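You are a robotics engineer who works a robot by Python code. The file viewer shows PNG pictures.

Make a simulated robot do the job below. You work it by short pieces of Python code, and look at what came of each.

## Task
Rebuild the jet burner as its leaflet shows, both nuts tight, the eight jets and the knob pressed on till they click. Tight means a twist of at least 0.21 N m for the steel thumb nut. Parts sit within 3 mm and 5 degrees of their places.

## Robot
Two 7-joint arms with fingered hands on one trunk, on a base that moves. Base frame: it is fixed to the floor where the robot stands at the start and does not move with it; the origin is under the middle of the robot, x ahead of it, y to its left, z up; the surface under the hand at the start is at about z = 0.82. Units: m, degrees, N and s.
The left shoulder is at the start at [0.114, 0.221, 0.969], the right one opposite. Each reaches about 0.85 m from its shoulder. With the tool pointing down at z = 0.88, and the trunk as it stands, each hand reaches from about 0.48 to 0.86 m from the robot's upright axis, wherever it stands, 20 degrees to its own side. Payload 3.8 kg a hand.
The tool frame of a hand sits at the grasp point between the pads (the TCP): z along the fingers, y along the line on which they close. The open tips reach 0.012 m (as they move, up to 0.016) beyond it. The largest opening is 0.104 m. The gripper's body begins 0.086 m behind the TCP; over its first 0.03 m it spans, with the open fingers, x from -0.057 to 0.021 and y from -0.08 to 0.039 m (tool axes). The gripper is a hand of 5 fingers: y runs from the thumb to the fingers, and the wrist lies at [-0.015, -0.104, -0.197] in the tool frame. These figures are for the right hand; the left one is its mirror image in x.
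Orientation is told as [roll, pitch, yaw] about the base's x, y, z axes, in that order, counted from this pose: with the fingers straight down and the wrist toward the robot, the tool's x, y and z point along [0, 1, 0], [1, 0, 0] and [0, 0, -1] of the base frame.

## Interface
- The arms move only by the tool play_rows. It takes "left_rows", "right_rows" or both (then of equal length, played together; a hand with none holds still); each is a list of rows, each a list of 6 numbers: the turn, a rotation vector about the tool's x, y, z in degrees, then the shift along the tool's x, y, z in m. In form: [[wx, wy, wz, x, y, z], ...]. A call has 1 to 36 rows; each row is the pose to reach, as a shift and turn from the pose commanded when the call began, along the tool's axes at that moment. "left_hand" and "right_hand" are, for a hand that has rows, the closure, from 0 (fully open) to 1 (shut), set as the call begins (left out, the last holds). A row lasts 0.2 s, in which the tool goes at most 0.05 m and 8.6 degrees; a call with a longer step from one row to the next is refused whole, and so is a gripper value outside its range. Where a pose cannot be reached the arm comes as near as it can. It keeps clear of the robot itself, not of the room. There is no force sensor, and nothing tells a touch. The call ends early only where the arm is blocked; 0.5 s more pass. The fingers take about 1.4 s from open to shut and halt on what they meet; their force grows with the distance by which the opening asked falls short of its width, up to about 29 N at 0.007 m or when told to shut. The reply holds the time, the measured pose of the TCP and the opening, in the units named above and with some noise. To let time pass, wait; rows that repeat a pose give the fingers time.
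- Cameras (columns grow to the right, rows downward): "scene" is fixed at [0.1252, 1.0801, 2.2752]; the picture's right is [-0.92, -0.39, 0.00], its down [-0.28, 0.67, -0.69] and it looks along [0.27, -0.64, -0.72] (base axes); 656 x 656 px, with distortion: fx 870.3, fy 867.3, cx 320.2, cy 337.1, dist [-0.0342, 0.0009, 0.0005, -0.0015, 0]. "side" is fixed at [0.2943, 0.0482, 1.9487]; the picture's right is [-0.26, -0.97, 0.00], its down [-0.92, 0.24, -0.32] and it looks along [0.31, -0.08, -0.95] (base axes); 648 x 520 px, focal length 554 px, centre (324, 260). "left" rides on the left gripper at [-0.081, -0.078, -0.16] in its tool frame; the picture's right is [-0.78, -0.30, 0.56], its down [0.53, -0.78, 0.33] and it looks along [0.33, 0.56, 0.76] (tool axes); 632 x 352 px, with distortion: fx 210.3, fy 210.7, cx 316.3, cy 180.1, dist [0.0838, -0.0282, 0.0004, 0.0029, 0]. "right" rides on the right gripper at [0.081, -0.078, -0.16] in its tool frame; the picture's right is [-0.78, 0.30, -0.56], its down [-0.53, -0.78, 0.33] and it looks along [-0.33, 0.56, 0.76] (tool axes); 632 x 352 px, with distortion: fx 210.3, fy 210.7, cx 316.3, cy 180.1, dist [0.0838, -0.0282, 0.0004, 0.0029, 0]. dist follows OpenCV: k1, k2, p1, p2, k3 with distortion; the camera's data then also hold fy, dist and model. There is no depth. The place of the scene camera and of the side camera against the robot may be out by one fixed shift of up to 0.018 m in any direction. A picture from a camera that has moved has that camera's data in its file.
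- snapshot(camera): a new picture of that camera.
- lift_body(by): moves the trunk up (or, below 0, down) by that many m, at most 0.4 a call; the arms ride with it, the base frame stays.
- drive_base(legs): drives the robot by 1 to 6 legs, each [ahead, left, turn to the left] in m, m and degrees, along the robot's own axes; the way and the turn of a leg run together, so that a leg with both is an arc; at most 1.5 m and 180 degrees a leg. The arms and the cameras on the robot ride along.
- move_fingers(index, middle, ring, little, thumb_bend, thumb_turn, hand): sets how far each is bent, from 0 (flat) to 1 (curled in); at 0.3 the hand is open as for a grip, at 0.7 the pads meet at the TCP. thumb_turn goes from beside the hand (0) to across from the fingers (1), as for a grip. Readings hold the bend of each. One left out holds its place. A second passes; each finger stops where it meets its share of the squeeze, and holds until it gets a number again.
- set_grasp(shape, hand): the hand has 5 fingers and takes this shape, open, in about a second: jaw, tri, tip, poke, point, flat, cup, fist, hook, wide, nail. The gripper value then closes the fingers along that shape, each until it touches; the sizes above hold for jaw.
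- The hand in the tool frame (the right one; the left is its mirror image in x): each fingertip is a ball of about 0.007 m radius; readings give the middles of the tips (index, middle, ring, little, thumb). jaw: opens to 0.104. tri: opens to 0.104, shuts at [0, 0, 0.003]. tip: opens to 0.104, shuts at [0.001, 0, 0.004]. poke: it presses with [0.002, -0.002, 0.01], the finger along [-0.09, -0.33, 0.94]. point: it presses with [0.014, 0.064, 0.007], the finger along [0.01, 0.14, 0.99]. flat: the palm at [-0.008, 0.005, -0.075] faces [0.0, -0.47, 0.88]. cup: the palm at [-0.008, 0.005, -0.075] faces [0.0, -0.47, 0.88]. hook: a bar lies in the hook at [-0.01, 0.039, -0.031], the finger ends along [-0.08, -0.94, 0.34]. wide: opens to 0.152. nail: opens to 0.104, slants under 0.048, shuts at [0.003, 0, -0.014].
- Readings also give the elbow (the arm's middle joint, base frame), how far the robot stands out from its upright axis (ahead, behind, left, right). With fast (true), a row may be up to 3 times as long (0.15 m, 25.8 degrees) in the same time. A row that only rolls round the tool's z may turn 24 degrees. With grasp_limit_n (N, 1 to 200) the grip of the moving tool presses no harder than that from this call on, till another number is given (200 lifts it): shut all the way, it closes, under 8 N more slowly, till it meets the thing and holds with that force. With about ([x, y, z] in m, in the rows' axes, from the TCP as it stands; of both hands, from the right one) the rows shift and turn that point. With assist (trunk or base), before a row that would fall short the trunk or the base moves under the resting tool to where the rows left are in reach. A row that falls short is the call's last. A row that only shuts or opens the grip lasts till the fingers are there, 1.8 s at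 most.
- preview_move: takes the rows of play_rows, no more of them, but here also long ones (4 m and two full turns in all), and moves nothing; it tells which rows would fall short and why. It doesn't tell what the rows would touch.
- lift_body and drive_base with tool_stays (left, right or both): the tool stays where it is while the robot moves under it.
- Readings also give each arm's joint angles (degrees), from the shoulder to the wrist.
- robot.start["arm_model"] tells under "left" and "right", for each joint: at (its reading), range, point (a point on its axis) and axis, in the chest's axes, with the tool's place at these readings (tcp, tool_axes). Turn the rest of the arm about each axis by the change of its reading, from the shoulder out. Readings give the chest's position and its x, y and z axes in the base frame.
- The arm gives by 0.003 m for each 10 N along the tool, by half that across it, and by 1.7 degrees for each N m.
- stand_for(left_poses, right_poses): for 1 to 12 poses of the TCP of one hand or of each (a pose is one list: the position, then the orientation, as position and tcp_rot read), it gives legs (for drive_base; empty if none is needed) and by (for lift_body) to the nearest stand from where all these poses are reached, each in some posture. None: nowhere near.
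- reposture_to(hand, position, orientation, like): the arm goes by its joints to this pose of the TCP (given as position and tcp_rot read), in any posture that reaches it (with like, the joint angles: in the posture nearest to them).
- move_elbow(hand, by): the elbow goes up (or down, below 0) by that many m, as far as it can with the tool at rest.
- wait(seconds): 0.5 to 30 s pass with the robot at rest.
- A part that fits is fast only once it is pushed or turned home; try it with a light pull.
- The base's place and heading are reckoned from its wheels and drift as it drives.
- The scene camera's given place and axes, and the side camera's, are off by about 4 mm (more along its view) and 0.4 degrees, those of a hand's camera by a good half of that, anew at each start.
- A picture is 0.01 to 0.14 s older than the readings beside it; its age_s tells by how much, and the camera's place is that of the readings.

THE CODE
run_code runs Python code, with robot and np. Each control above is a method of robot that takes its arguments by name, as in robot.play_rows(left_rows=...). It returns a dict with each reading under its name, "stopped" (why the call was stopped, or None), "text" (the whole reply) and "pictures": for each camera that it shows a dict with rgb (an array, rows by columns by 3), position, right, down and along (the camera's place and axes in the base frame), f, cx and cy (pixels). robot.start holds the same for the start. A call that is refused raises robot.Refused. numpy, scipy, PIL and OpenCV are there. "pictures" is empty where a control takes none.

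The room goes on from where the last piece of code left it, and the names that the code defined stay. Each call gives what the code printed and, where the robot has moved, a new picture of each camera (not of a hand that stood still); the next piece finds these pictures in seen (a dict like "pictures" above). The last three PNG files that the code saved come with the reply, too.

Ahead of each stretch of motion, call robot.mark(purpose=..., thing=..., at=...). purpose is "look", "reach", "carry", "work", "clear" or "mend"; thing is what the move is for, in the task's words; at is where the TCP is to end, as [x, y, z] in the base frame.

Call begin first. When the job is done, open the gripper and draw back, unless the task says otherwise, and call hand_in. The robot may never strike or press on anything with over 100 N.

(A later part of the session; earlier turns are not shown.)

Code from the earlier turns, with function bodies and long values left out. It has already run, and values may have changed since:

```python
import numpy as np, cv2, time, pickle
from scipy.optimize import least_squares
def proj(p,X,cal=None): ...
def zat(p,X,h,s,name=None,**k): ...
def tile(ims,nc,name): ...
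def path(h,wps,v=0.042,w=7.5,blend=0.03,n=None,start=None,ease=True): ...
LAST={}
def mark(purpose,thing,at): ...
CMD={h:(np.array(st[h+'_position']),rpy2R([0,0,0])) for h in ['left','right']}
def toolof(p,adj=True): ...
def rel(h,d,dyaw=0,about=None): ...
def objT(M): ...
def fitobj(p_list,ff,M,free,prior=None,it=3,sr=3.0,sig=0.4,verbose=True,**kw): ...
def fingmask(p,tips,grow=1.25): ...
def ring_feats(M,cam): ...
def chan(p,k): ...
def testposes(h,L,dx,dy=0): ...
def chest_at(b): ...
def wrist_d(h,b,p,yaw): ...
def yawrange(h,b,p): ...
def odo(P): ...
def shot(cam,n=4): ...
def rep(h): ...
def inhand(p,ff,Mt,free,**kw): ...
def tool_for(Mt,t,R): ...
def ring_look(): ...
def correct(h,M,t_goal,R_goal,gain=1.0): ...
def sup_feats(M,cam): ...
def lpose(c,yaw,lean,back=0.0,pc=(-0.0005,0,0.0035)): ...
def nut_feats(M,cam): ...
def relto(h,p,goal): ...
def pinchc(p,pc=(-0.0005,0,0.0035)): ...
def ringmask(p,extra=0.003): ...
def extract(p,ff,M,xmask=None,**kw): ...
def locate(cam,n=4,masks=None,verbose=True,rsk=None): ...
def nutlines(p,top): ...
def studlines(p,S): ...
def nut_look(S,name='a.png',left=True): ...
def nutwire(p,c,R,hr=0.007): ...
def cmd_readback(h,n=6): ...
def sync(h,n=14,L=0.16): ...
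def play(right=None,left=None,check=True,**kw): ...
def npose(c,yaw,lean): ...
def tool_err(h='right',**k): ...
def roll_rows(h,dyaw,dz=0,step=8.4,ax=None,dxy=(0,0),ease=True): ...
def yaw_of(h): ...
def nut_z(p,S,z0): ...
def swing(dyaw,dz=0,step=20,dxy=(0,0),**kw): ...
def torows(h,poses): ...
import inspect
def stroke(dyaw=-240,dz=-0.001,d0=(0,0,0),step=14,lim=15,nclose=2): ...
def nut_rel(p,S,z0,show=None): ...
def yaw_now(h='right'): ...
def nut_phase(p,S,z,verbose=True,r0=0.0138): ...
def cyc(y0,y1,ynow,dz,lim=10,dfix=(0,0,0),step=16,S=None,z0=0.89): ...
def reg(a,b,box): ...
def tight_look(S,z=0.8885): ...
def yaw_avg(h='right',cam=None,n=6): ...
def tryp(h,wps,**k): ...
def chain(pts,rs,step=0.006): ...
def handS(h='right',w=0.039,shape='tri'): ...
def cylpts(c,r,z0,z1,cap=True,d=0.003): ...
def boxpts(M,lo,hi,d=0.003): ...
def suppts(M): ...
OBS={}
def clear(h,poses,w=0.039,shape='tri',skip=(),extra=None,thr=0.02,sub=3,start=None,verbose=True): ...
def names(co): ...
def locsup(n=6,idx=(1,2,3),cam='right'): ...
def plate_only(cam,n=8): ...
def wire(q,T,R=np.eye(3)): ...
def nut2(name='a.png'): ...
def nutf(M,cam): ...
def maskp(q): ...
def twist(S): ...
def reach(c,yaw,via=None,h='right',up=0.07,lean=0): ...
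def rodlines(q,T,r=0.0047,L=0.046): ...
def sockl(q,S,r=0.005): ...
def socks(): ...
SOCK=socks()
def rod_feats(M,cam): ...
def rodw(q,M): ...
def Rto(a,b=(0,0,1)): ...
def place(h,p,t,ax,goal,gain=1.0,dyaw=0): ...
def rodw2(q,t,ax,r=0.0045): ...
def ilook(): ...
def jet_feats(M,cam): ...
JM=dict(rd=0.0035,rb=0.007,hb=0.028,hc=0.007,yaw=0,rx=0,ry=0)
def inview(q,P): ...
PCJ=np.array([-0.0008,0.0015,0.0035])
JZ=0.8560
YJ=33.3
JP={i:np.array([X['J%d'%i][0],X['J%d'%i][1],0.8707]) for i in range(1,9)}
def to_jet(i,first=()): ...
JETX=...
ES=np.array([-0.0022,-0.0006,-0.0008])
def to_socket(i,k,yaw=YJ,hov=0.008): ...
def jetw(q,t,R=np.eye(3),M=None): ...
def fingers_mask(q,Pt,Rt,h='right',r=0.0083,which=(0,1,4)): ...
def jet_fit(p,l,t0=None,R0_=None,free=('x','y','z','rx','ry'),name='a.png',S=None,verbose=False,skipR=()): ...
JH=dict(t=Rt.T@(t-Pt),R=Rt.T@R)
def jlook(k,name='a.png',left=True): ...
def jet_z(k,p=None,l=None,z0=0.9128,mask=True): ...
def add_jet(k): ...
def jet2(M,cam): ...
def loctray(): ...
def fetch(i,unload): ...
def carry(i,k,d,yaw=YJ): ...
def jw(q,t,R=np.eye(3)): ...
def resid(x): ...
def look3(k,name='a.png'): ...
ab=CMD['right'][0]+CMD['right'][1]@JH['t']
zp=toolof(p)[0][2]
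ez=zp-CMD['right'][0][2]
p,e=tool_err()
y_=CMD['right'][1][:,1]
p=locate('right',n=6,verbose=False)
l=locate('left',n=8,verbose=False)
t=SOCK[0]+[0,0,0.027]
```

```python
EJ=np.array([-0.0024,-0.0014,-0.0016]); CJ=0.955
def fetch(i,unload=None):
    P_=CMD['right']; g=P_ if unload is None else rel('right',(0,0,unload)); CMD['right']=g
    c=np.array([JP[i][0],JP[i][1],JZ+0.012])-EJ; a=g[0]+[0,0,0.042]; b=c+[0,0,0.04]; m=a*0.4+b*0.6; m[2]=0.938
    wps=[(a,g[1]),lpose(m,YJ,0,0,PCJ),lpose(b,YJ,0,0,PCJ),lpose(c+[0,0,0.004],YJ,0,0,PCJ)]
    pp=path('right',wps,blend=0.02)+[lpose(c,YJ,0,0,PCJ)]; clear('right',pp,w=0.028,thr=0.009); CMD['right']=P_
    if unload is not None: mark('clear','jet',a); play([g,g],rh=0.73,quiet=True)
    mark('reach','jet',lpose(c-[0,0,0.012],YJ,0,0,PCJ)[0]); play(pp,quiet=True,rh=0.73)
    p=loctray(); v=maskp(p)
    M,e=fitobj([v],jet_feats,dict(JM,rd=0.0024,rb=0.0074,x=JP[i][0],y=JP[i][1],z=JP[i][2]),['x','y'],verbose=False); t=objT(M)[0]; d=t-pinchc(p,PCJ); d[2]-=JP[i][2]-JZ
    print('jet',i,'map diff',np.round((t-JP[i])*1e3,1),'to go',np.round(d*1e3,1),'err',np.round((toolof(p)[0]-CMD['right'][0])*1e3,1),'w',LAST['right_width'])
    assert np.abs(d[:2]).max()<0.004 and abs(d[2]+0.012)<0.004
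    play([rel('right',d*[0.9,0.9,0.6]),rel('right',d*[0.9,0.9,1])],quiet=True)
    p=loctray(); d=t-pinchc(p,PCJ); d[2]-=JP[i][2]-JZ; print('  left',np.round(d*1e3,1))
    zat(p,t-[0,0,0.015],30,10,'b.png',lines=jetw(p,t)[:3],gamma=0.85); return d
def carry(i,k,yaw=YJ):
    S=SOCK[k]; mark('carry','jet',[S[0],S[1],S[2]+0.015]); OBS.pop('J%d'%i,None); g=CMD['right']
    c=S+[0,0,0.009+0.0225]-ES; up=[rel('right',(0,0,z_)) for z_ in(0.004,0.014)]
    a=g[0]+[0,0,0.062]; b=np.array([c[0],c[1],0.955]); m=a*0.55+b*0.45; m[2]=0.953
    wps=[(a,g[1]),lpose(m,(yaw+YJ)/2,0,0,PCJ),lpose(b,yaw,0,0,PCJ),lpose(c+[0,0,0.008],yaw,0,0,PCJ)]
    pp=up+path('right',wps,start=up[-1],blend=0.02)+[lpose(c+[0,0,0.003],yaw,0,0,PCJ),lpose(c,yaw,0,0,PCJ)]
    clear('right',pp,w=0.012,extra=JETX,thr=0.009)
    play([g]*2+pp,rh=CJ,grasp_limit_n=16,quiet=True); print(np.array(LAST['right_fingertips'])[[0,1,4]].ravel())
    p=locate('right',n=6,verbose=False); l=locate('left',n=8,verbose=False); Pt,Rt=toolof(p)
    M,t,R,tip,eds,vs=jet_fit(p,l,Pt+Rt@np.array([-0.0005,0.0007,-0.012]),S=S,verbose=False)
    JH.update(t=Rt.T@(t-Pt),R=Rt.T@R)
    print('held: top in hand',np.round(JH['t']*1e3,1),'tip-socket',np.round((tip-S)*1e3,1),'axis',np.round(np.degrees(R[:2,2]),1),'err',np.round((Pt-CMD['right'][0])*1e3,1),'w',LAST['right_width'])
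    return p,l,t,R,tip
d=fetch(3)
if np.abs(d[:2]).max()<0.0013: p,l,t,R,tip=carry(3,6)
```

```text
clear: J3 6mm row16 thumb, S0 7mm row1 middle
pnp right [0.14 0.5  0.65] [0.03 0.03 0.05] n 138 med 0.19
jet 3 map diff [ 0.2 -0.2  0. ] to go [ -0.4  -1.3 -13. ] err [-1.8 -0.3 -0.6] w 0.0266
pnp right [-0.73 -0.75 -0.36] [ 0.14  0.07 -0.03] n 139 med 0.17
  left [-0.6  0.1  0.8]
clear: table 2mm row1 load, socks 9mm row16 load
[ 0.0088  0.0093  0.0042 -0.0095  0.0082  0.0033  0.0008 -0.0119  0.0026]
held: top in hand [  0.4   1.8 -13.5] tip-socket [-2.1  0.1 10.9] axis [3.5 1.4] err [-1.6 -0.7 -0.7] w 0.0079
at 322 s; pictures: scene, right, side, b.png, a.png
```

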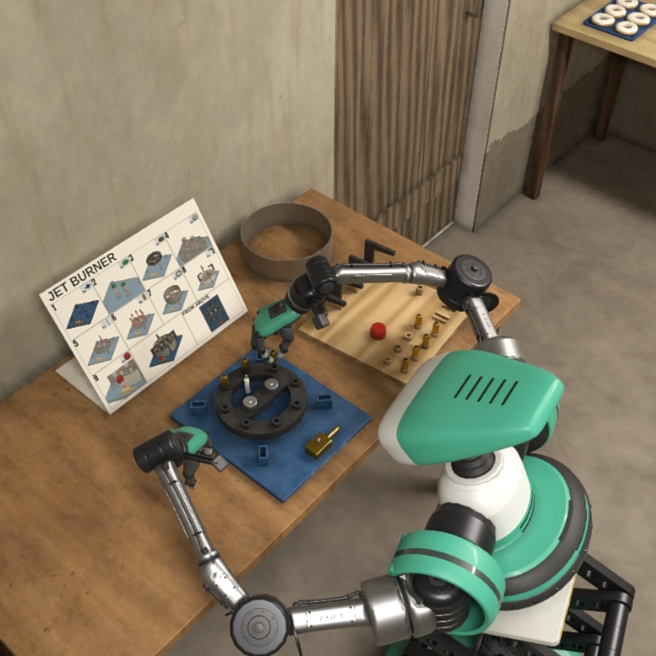

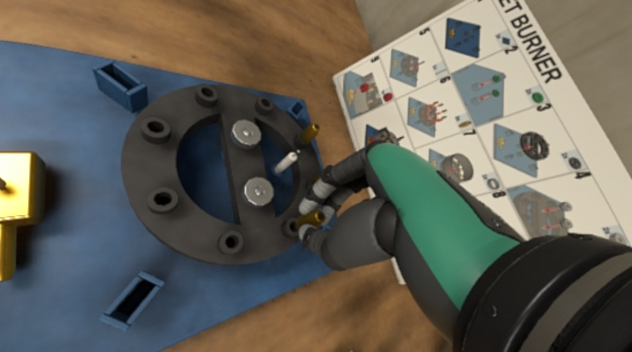

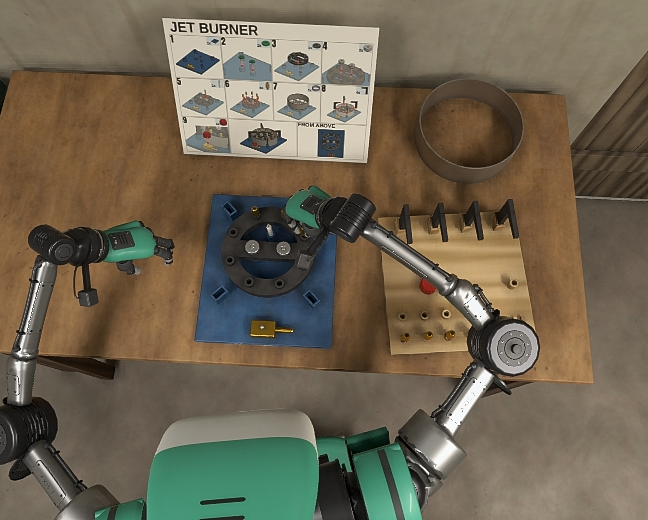

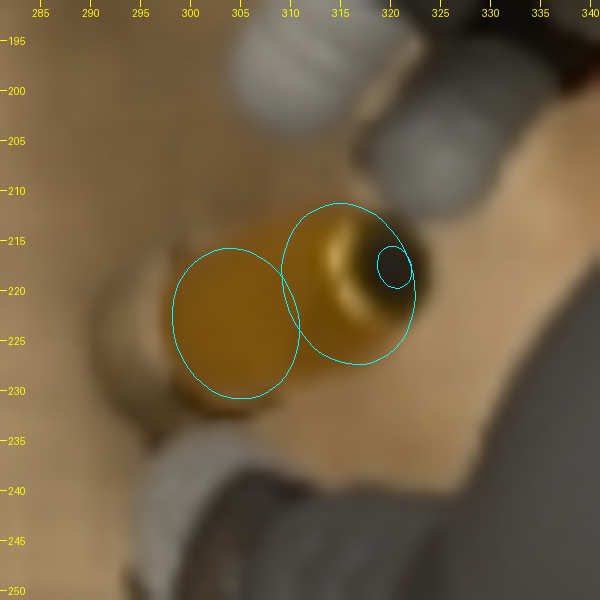

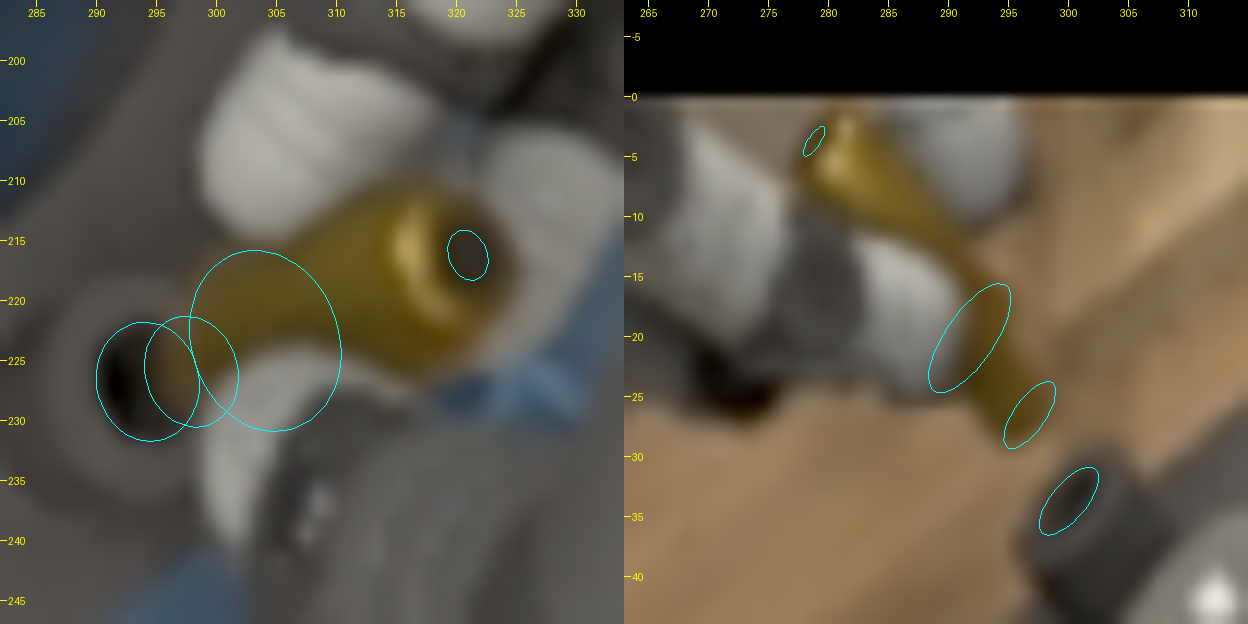

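```python
def feed(k,p,R,tip,tw=-11):
    S=SOCK[k]; mark('work','jet',S+[0,0,0.015])
    g=place('right',p,tip,R[:,2],S+[0,0,0.003],gain=1.0)
    play([(g[0]+[0,0,0.003],g[1]),g],quiet=True)
    p,l,t,R,tip=jlook(k,name=None,left=False)
    ab=CMD['right'][0]+CMD['right'][1]@JH['t']; d=(S-tip); h=-d[2]; d[2]=0; assert np.abs(d).max()<0.003
    play([rel('right',d+[0,0,dz],tw*s,about=ab) for dz,s in((-0.0005,0),(-h+0.001,0.2),(-h-0.0005,0.45),(-h-0.002,0.72),(-h-0.0038,1))],quiet=True)
    p,l,t,R,tip=jlook(k,'b.png'); return p,tip
def press(k,p,tip):
    S=SOCK[k]; e0=toolof(p)[0][2]-CMD['right'][0][2]; d=(S-tip)*[0.7,0.7,0]; rem=0.0108+(tip-S)[2]; tot=rem+0.0058
    play([rel('right',d+[0,0,-dz]) for dz in(rem*0.45,rem*0.9,rem+0.002,rem+0.0042,tot)],quiet=True)
    p,l,t,R,tip=jlook(k,None); zp=toolof(p)[0][2]; ez=zp-CMD['right'][0][2]; print('  pressed: N~%.0f'%((ez+0.0013)/0.0003),jet_z(k,p,l))
    up=ez+0.0013+0.0021
    play([rel('right',(0,0,dz)) for dz in(up*0.5,up*0.85,up)],quiet=True)
    p,l,t,R,tip=jlook(k); zq=toolof(p)[0][2]; print('  pulled: N~%.0f'%(-(zq-CMD['right'][0][2]+0.0013)/0.0003),'tool rose %.1f'%((zq-zp)*1e3),jet_z(k,p,l)); add_jet(k)
p,tip=feed(6,p,R,tip)
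if (tip-SOCK[6])[2]<-0.0026: press(6,p,tip)
```

```text
tip-socket [-0.   0.9  2.8] axis [-0.2 -0.2] err [-1.7  0.1 -0.9] top z 0.9270 top slip px [-0.1  0.4] w 0.0069
tip-socket [-0.2 -0.  -3.9] axis [-0.1 -0.3] err [-1.9 -0.  -1. ] top z 0.9203 top slip px [0.2 0.9] w 0.0078
tip-socket [  0.1   0.  -11.1] axis [-0.5 -0.3] err [-1.8  0.   4.5] top z 0.9130 top slip px [ 0.2 -0.4] w 0.0086
  pressed: N~19 [np.float64(26.97), np.float64(27.13)]
tip-socket [  0.2  -0.  -10.6] axis [ 0.  -0.2] err [-1.6 -0.  -2.9] top z 0.9136 top slip px [-0.4 -0. ] w 0.0084
  pulled: N~5 tool rose 0.5 [np.float64(27.06), np.float64(27.16)]
at 327 s; pictures: scene, right, side, b.png, a.png
```

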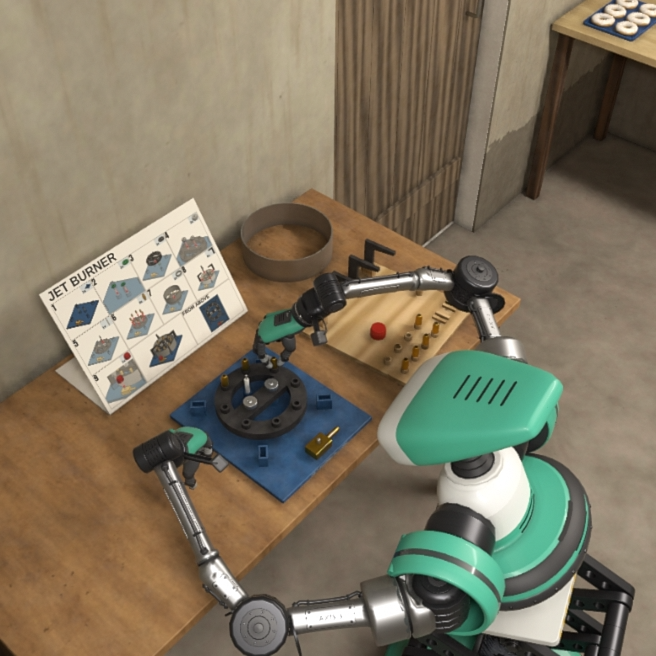

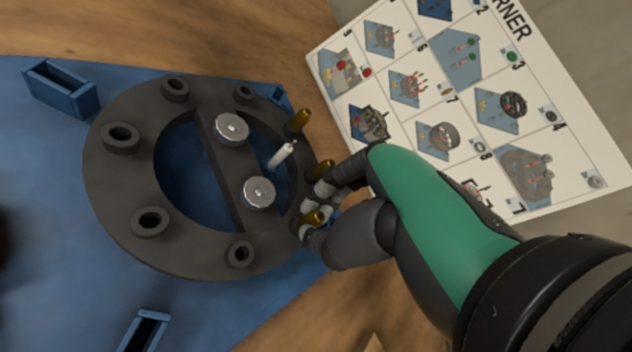

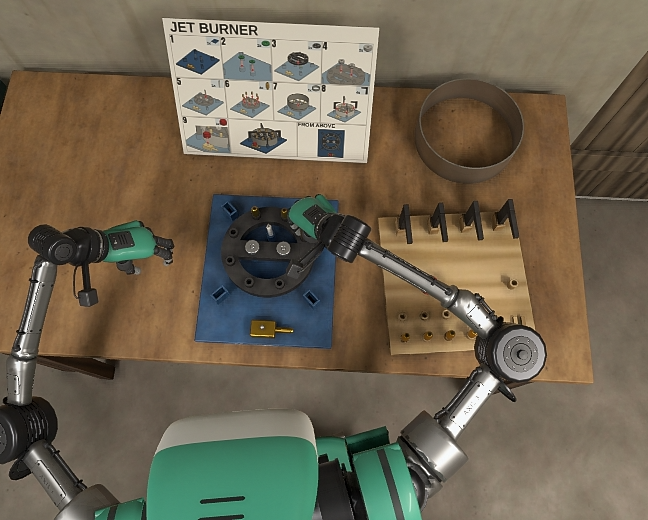

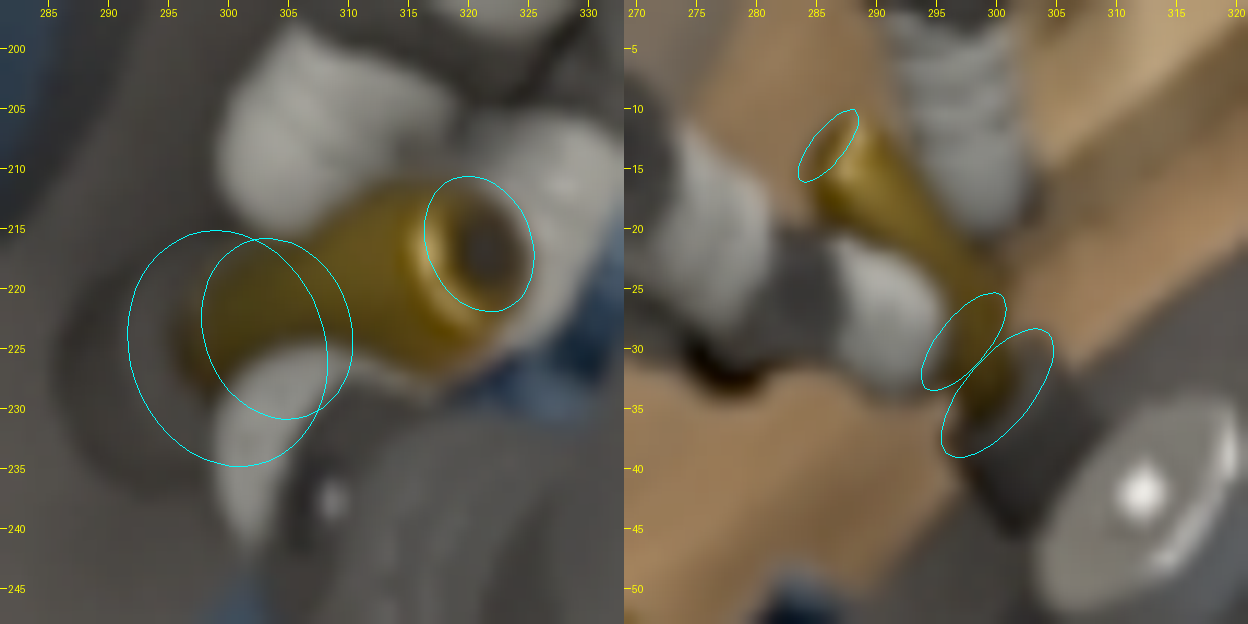

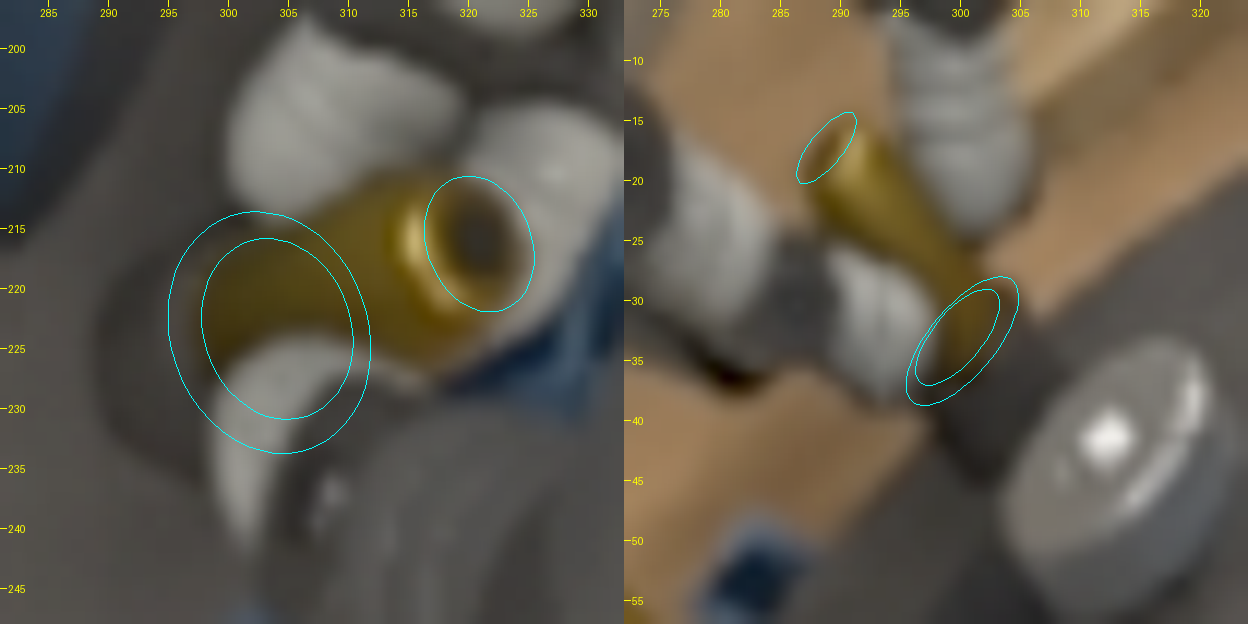

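```python
ES=np.array([-0.0018,-0.0002,-0.001])
d=fetch(4,-0.0015)
if np.abs(d[:2]).max()<0.0013: p,l,t,R,tip=carry(4,5)
```

```text
clear: J4 6mm row14 thumb, S6 6mm row1 thumb
pnp right [-0.07 -0.05  0.39] [0.03 0.15 0.03] n 157 med 0.18
jet 4 map diff [-0.2 -0.3  0. ] to go [ -0.6  -0.3 -12.9] err [-2.  -1.4 -0.7] w 0.0287
pnp right [-0.38  0.23 -0.24] [0.05 0.12 0.03] n 161 med 0.11
  left [-0.5  0.4  0.5]
clear: table 2mm row1 load, socks 9mm row16 load
[ 0.0072  0.0103  0.0036 -0.0084  0.0109  0.0043 -0.0009 -0.0115  0.0021]
held: top in hand [  0.6   1.  -14.3] tip-socket [ 1.9  0.3 12.6] axis [-5.7  0.2] err [-2.6 -0.6 -0.2] w 0.0094
at 336 s; pictures: scene, right, side, b.png, a.png
```

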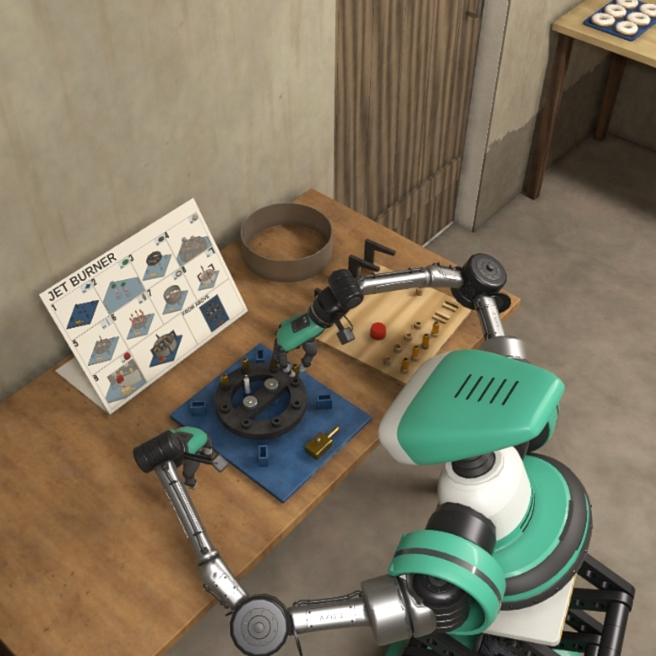

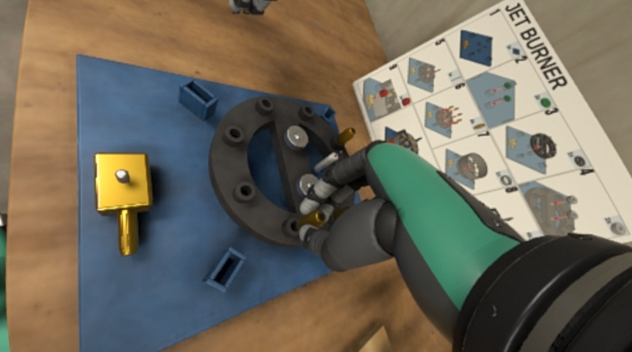

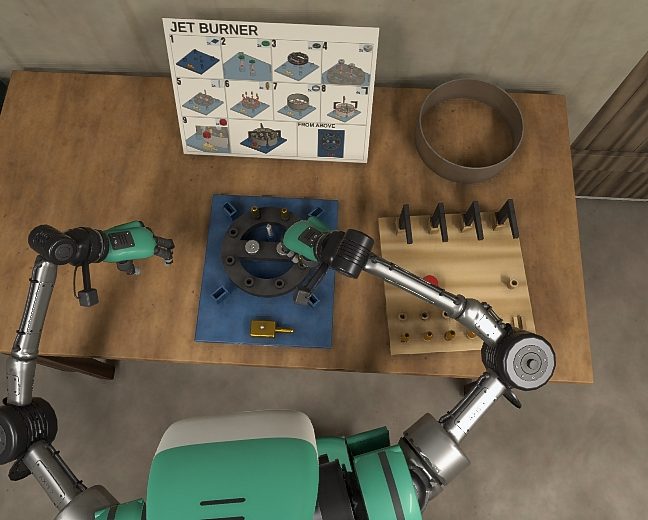

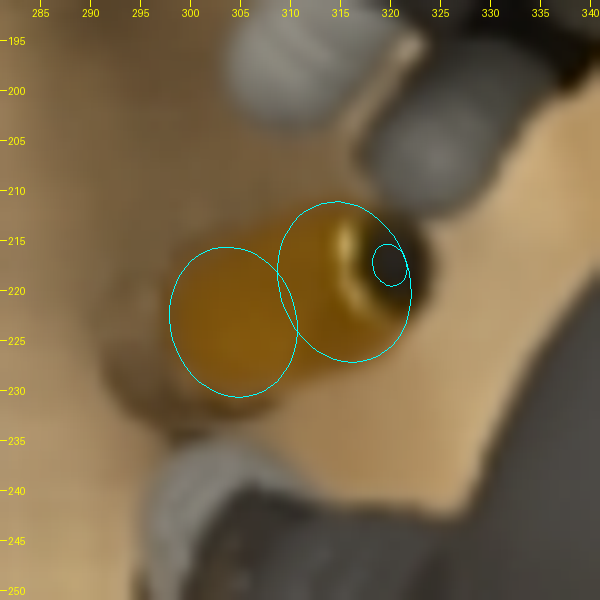

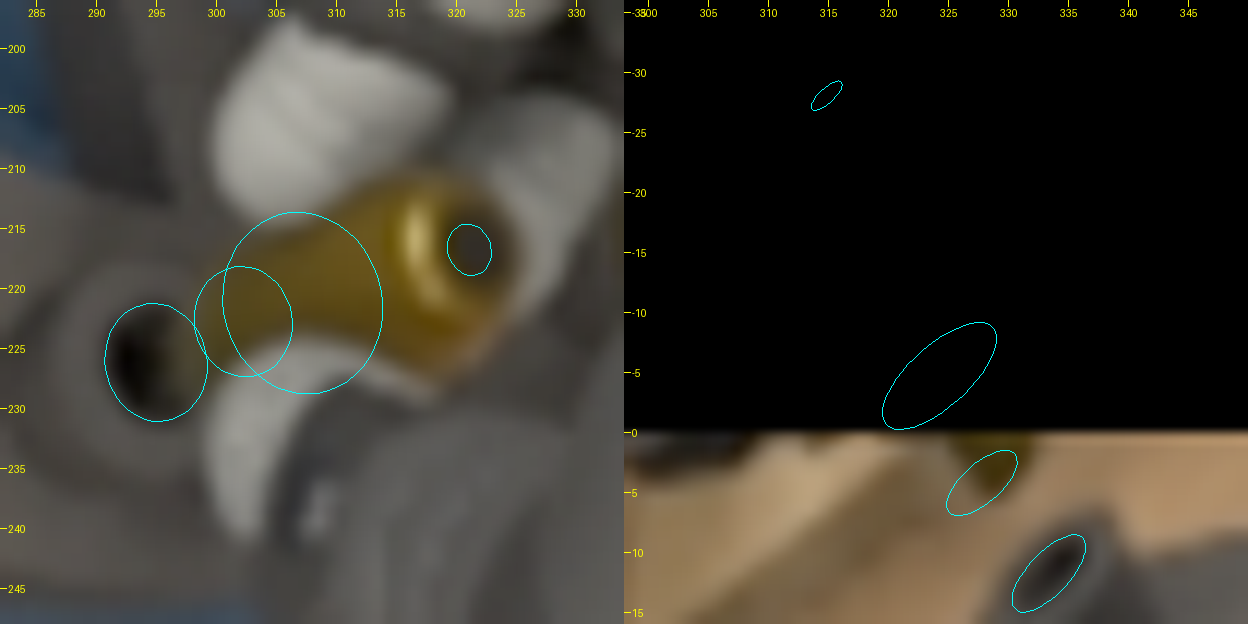

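```python
def jet_manual(k,top_r,tip_r,tip_l,top_l=None,sig=(0.25,(0.5,1.2),0.4)):
    Pt,Rt=toolof(p); t0=Pt+Rt@np.array([-0.0005,0.001,-0.0133])
    def resid(x):
        top=x[:3]; ax=np.array([x[3],x[4],1.]); ax/=np.linalg.norm(ax); tip=top-ax*JM['L']; h=Rt.T@(top-Pt); m=Rt.T@(top-ax*0.0168-Pt)
        r=[(proj(p,top[None])[0]-top_r)/sig[0],(proj(p,tip[None])[0]-tip_r)/np.array(sig[1]),[(h[2]+0.0133)/0.0008,(m[0]+0.0002)/0.0012,(m[1]-0.0007)/0.0012,x[3]/0.06,x[4]/0.06]]
        if tip_l is not None: r.append((proj(l,tip[None])[0]-tip_l)/sig[2])
        if top_l is not None: r.append((proj(l,top[None])[0]-top_l)/0.6)
        return np.concatenate(r)
    s=least_squares(resid,np.r_[t0,0,0],x_scale=[1e-3]*3+[.03]*2); t=s.x[:3]; ax=np.r_[s.x[3:],1]; ax/=np.linalg.norm(ax); R=Rto((0,0,1),ax); tip=t-ax*JM['L']
    JH.update(t=Rt.T@(t-Pt),R=Rt.T@R); print('top in hand',JH['t']*1e3,'tip-socket',(tip-SOCK[k])*1e3,'axis',np.degrees(ax[:2]),s.fun.round(1))
    tile([zat(q,t-[0,0,0.026],22,14,lines=jw(q,t,R)[::3]+jw(q,t,R)[2:3]+sockl(q,SOCK[k]),gamma=0.55) for q in(p,l)],2,'a.png'); return t,R,tip
t,R,tip=jet_manual(5,(321.3,216.8),(299.7,224.8),(329.3,3.1))
```

```text
top in hand [  0.0806   1.4087 -13.7148] tip-socket [-0.8378 -0.0213 11.7648] axis [-0.6271  0.3842] [-0.   0.1  0.7 -0.2 -0.5 -0.   0.7 -0.2  0.1  1.1  0.2]
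at 336 s; pictures: a.png
```

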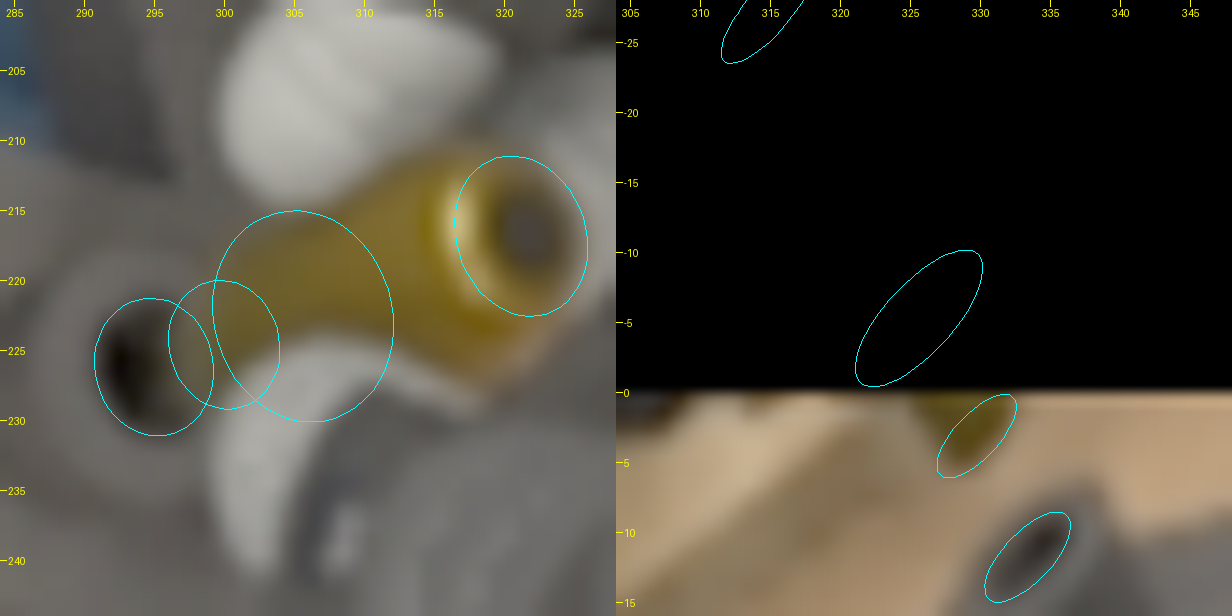

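```python
p,tip=feed(5,p,R,tip+[0.0002,0,0])
if (tip-SOCK[5])[2]<-0.0026: press(5,p,tip)
```

```text
tip-socket [-0.1 -0.2  2.7] axis [-0.   0.1] err [-2.5 -0.7 -0.4] top z 0.9267 top slip px [ 0.  -0.1] w 0.0095
tip-socket [ 0.3 -0.2 -4.3] axis [-0.2  0.2] err [-2.3 -0.8 -0.9] top z 0.9196 top slip px [0.  0.1] w 0.0091
tip-socket [  0.6   0.2 -11.1] axis [-0.6  0.1] err [-1.9 -0.6  4.6] top z 0.9128 top slip px [0.4 0.3] w 0.0103
  pressed: N~20 [np.float64(27.28), np.float64(26.67)]
tip-socket [  0.1   0.1 -10.4] axis [-0.2  0.2] err [-2.3 -0.7 -2.7] top z 0.9135 top slip px [0.1 0.1] w 0.0095
  pulled: N~5 tool rose 0.7 [np.float64(27.3), np.float64(26.67)]
at 340 s; pictures: scene, right, side, b.png, a.png
```

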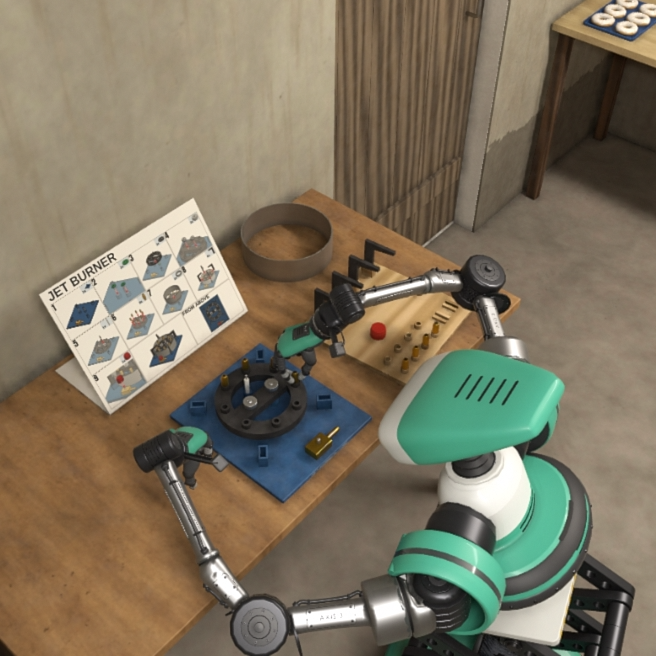

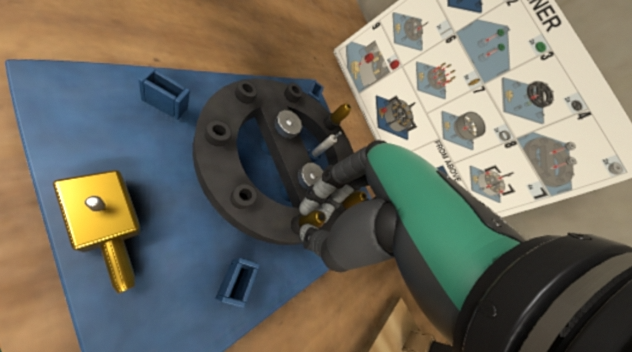

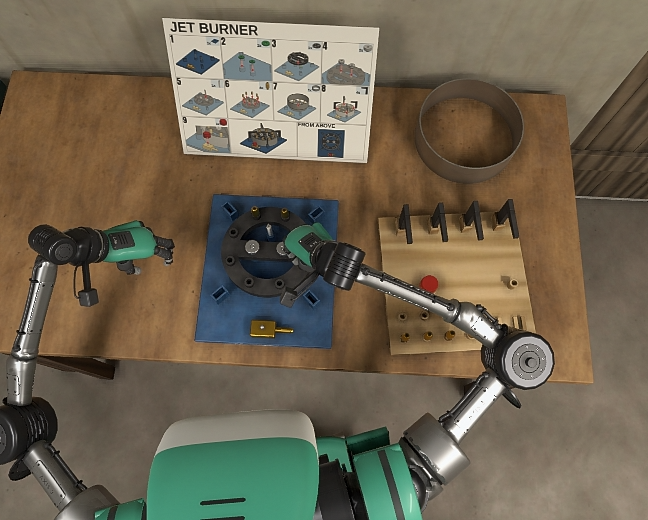

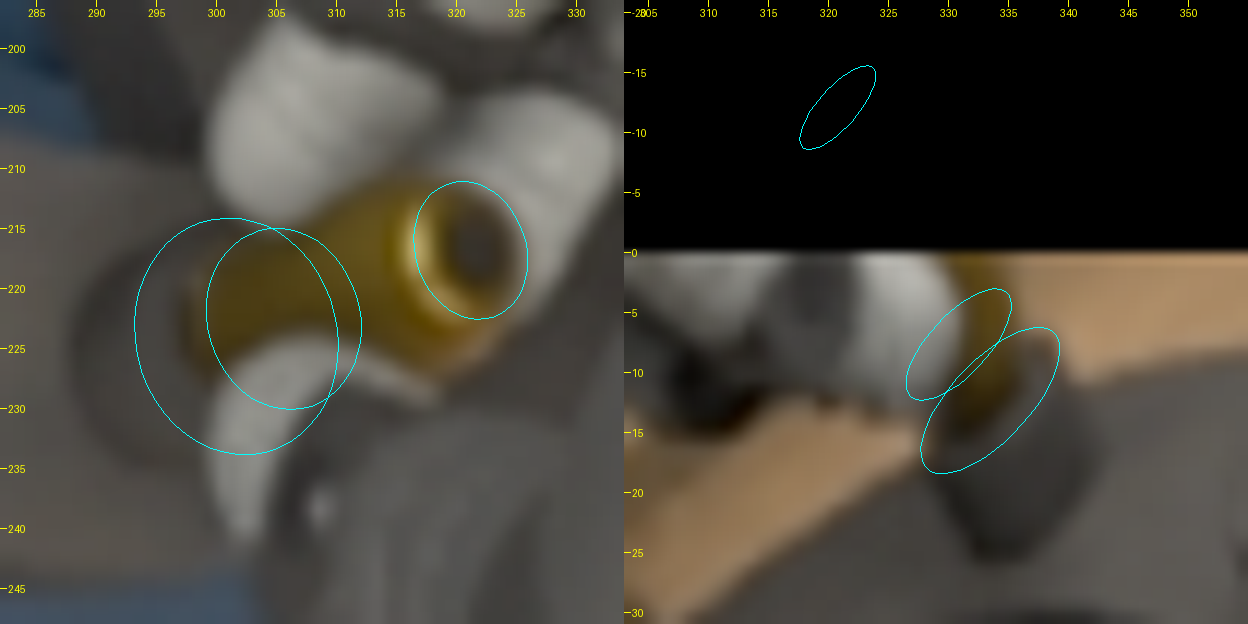

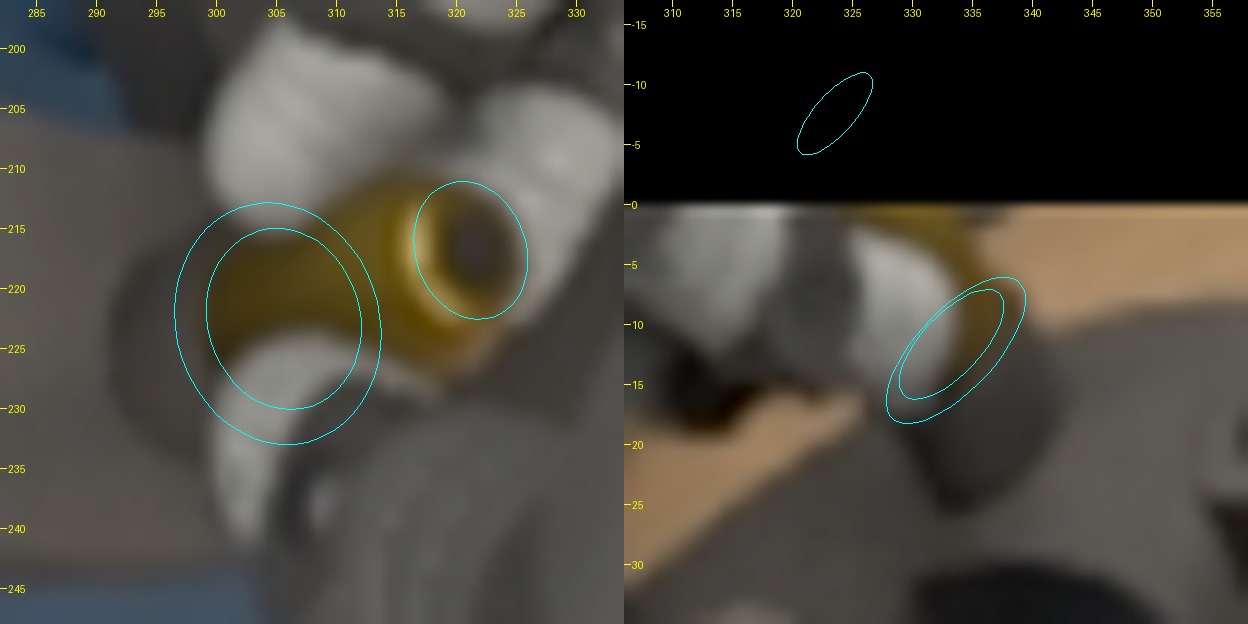

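```python
src=inspect.getsource(carry).replace('[-0.0005,0.0007,-0.012]','[0.0,0.0012,-0.0134]'); exec(src)
d=fetch(5,-0.0015)
if np.abs(d[:2]).max()<0.0013: p,l,t,R,tip=carry(5,4)
```

```text
clear: S5 6mm row1 thumb, J5 6mm row11 thumb
pnp right [-0.65  0.58 -0.54] [-0.    0.09  0.02] n 119 med 0.1
jet 5 map diff [0.3 0.2 0. ] to go [ -0.2   0.7 -10.8] err [-1.9 -2.  -2.8] w 0.0279
pnp right [ 0.58  1.27 -0.89] [0.   0.15 0.05] n 130 med 0.18
  left [-0.1 -0.3 -0.2]
clear: table 4mm row1 load, socks 8mm row15 load
[ 0.0092  0.0098  0.003  -0.0095  0.0116  0.004   0.     -0.012   0.0023]
held: top in hand [ -0.6   2.5 -12.6] tip-socket [-1.3  0.  10.5] axis [3.1 1.3] err [-1.8  0.  -0.4] w 0.0095
at 349 s; pictures: scene, right, side, b.png, a.png
```

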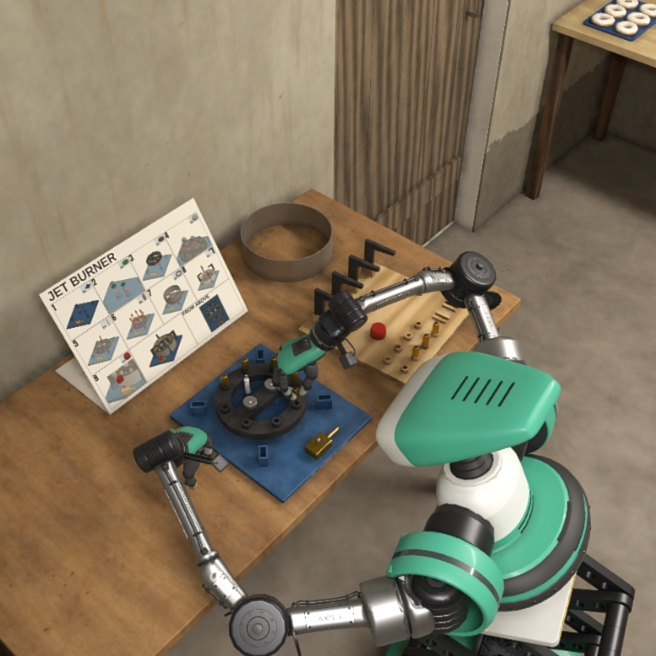

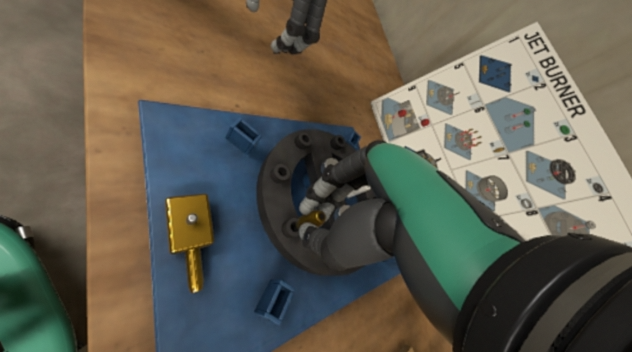

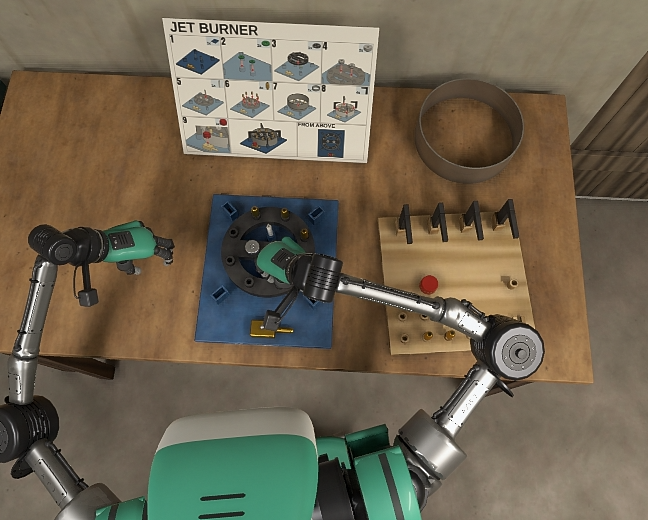

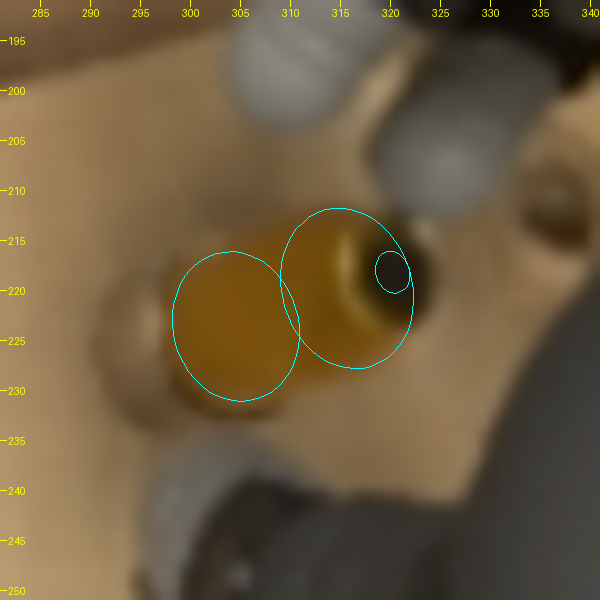

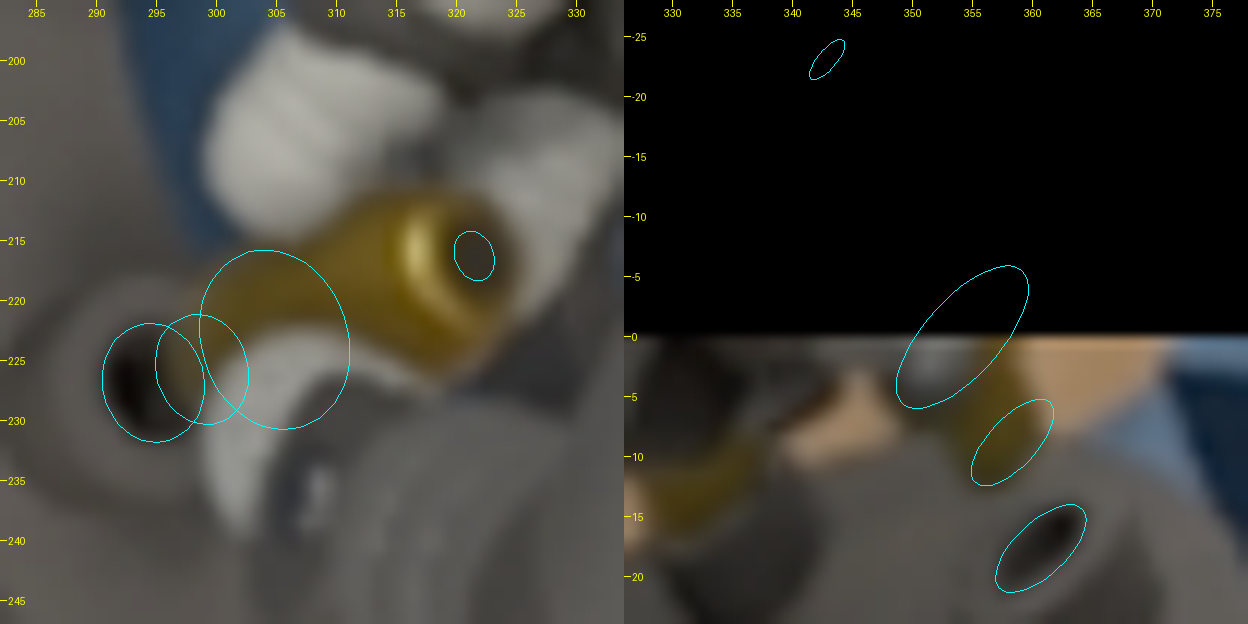

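```python
t,R,tip=jet_manual(4,(321.6,216.3),(299.4,225.3),(357.8,8.9))
p,tip=feed(4,p,R,tip)
if (tip-SOCK[4])[2]<-0.0026: press(4,p,tip)
```

```text
top in hand [ -0.2554   2.1571 -13.3262] tip-socket [-0.7655  0.387  11.1267] axis [1.5634 0.9507] [-0.1  0.1  0.  -0.2 -0.  -0.1  0.8  0.5  0.3 -0.  -0.1]
tip-socket [ 1.1 -0.6  2.7] axis [-0.3  0.2] err [-0.8 -0.5 -0.7] top z 0.9263 top slip px [-0.1  0.1] w 0.0095
tip-socket [-0.8  1.  -3.2] axis [-0.1 -0.1] err [-1.5  0.3 -0.1] top z 0.9205 top slip px [-0.2  0.1] w 0.0095
tip-socket [ -1.    0.7 -10.1] axis [-0.6 -0.3] err [-2.5  0.6  6.4] top z 0.9135 top slip px [ 1.  -0.5] w 0.0096
  pressed: N~26 [np.float64(27.42), np.float64(26.95)]
tip-socket [-1.1  0.4 -8.6] axis [-0.  -0.1] err [-2.3  0.5 -1.9] top z 0.9150 top slip px [-0.3 -0. ] w 0.0092
  pulled: N~2 tool rose 1.5 [np.float64(27.41), np.float64(26.95)]
at 354 s; pictures: scene, right, side, b.png, a.png
```

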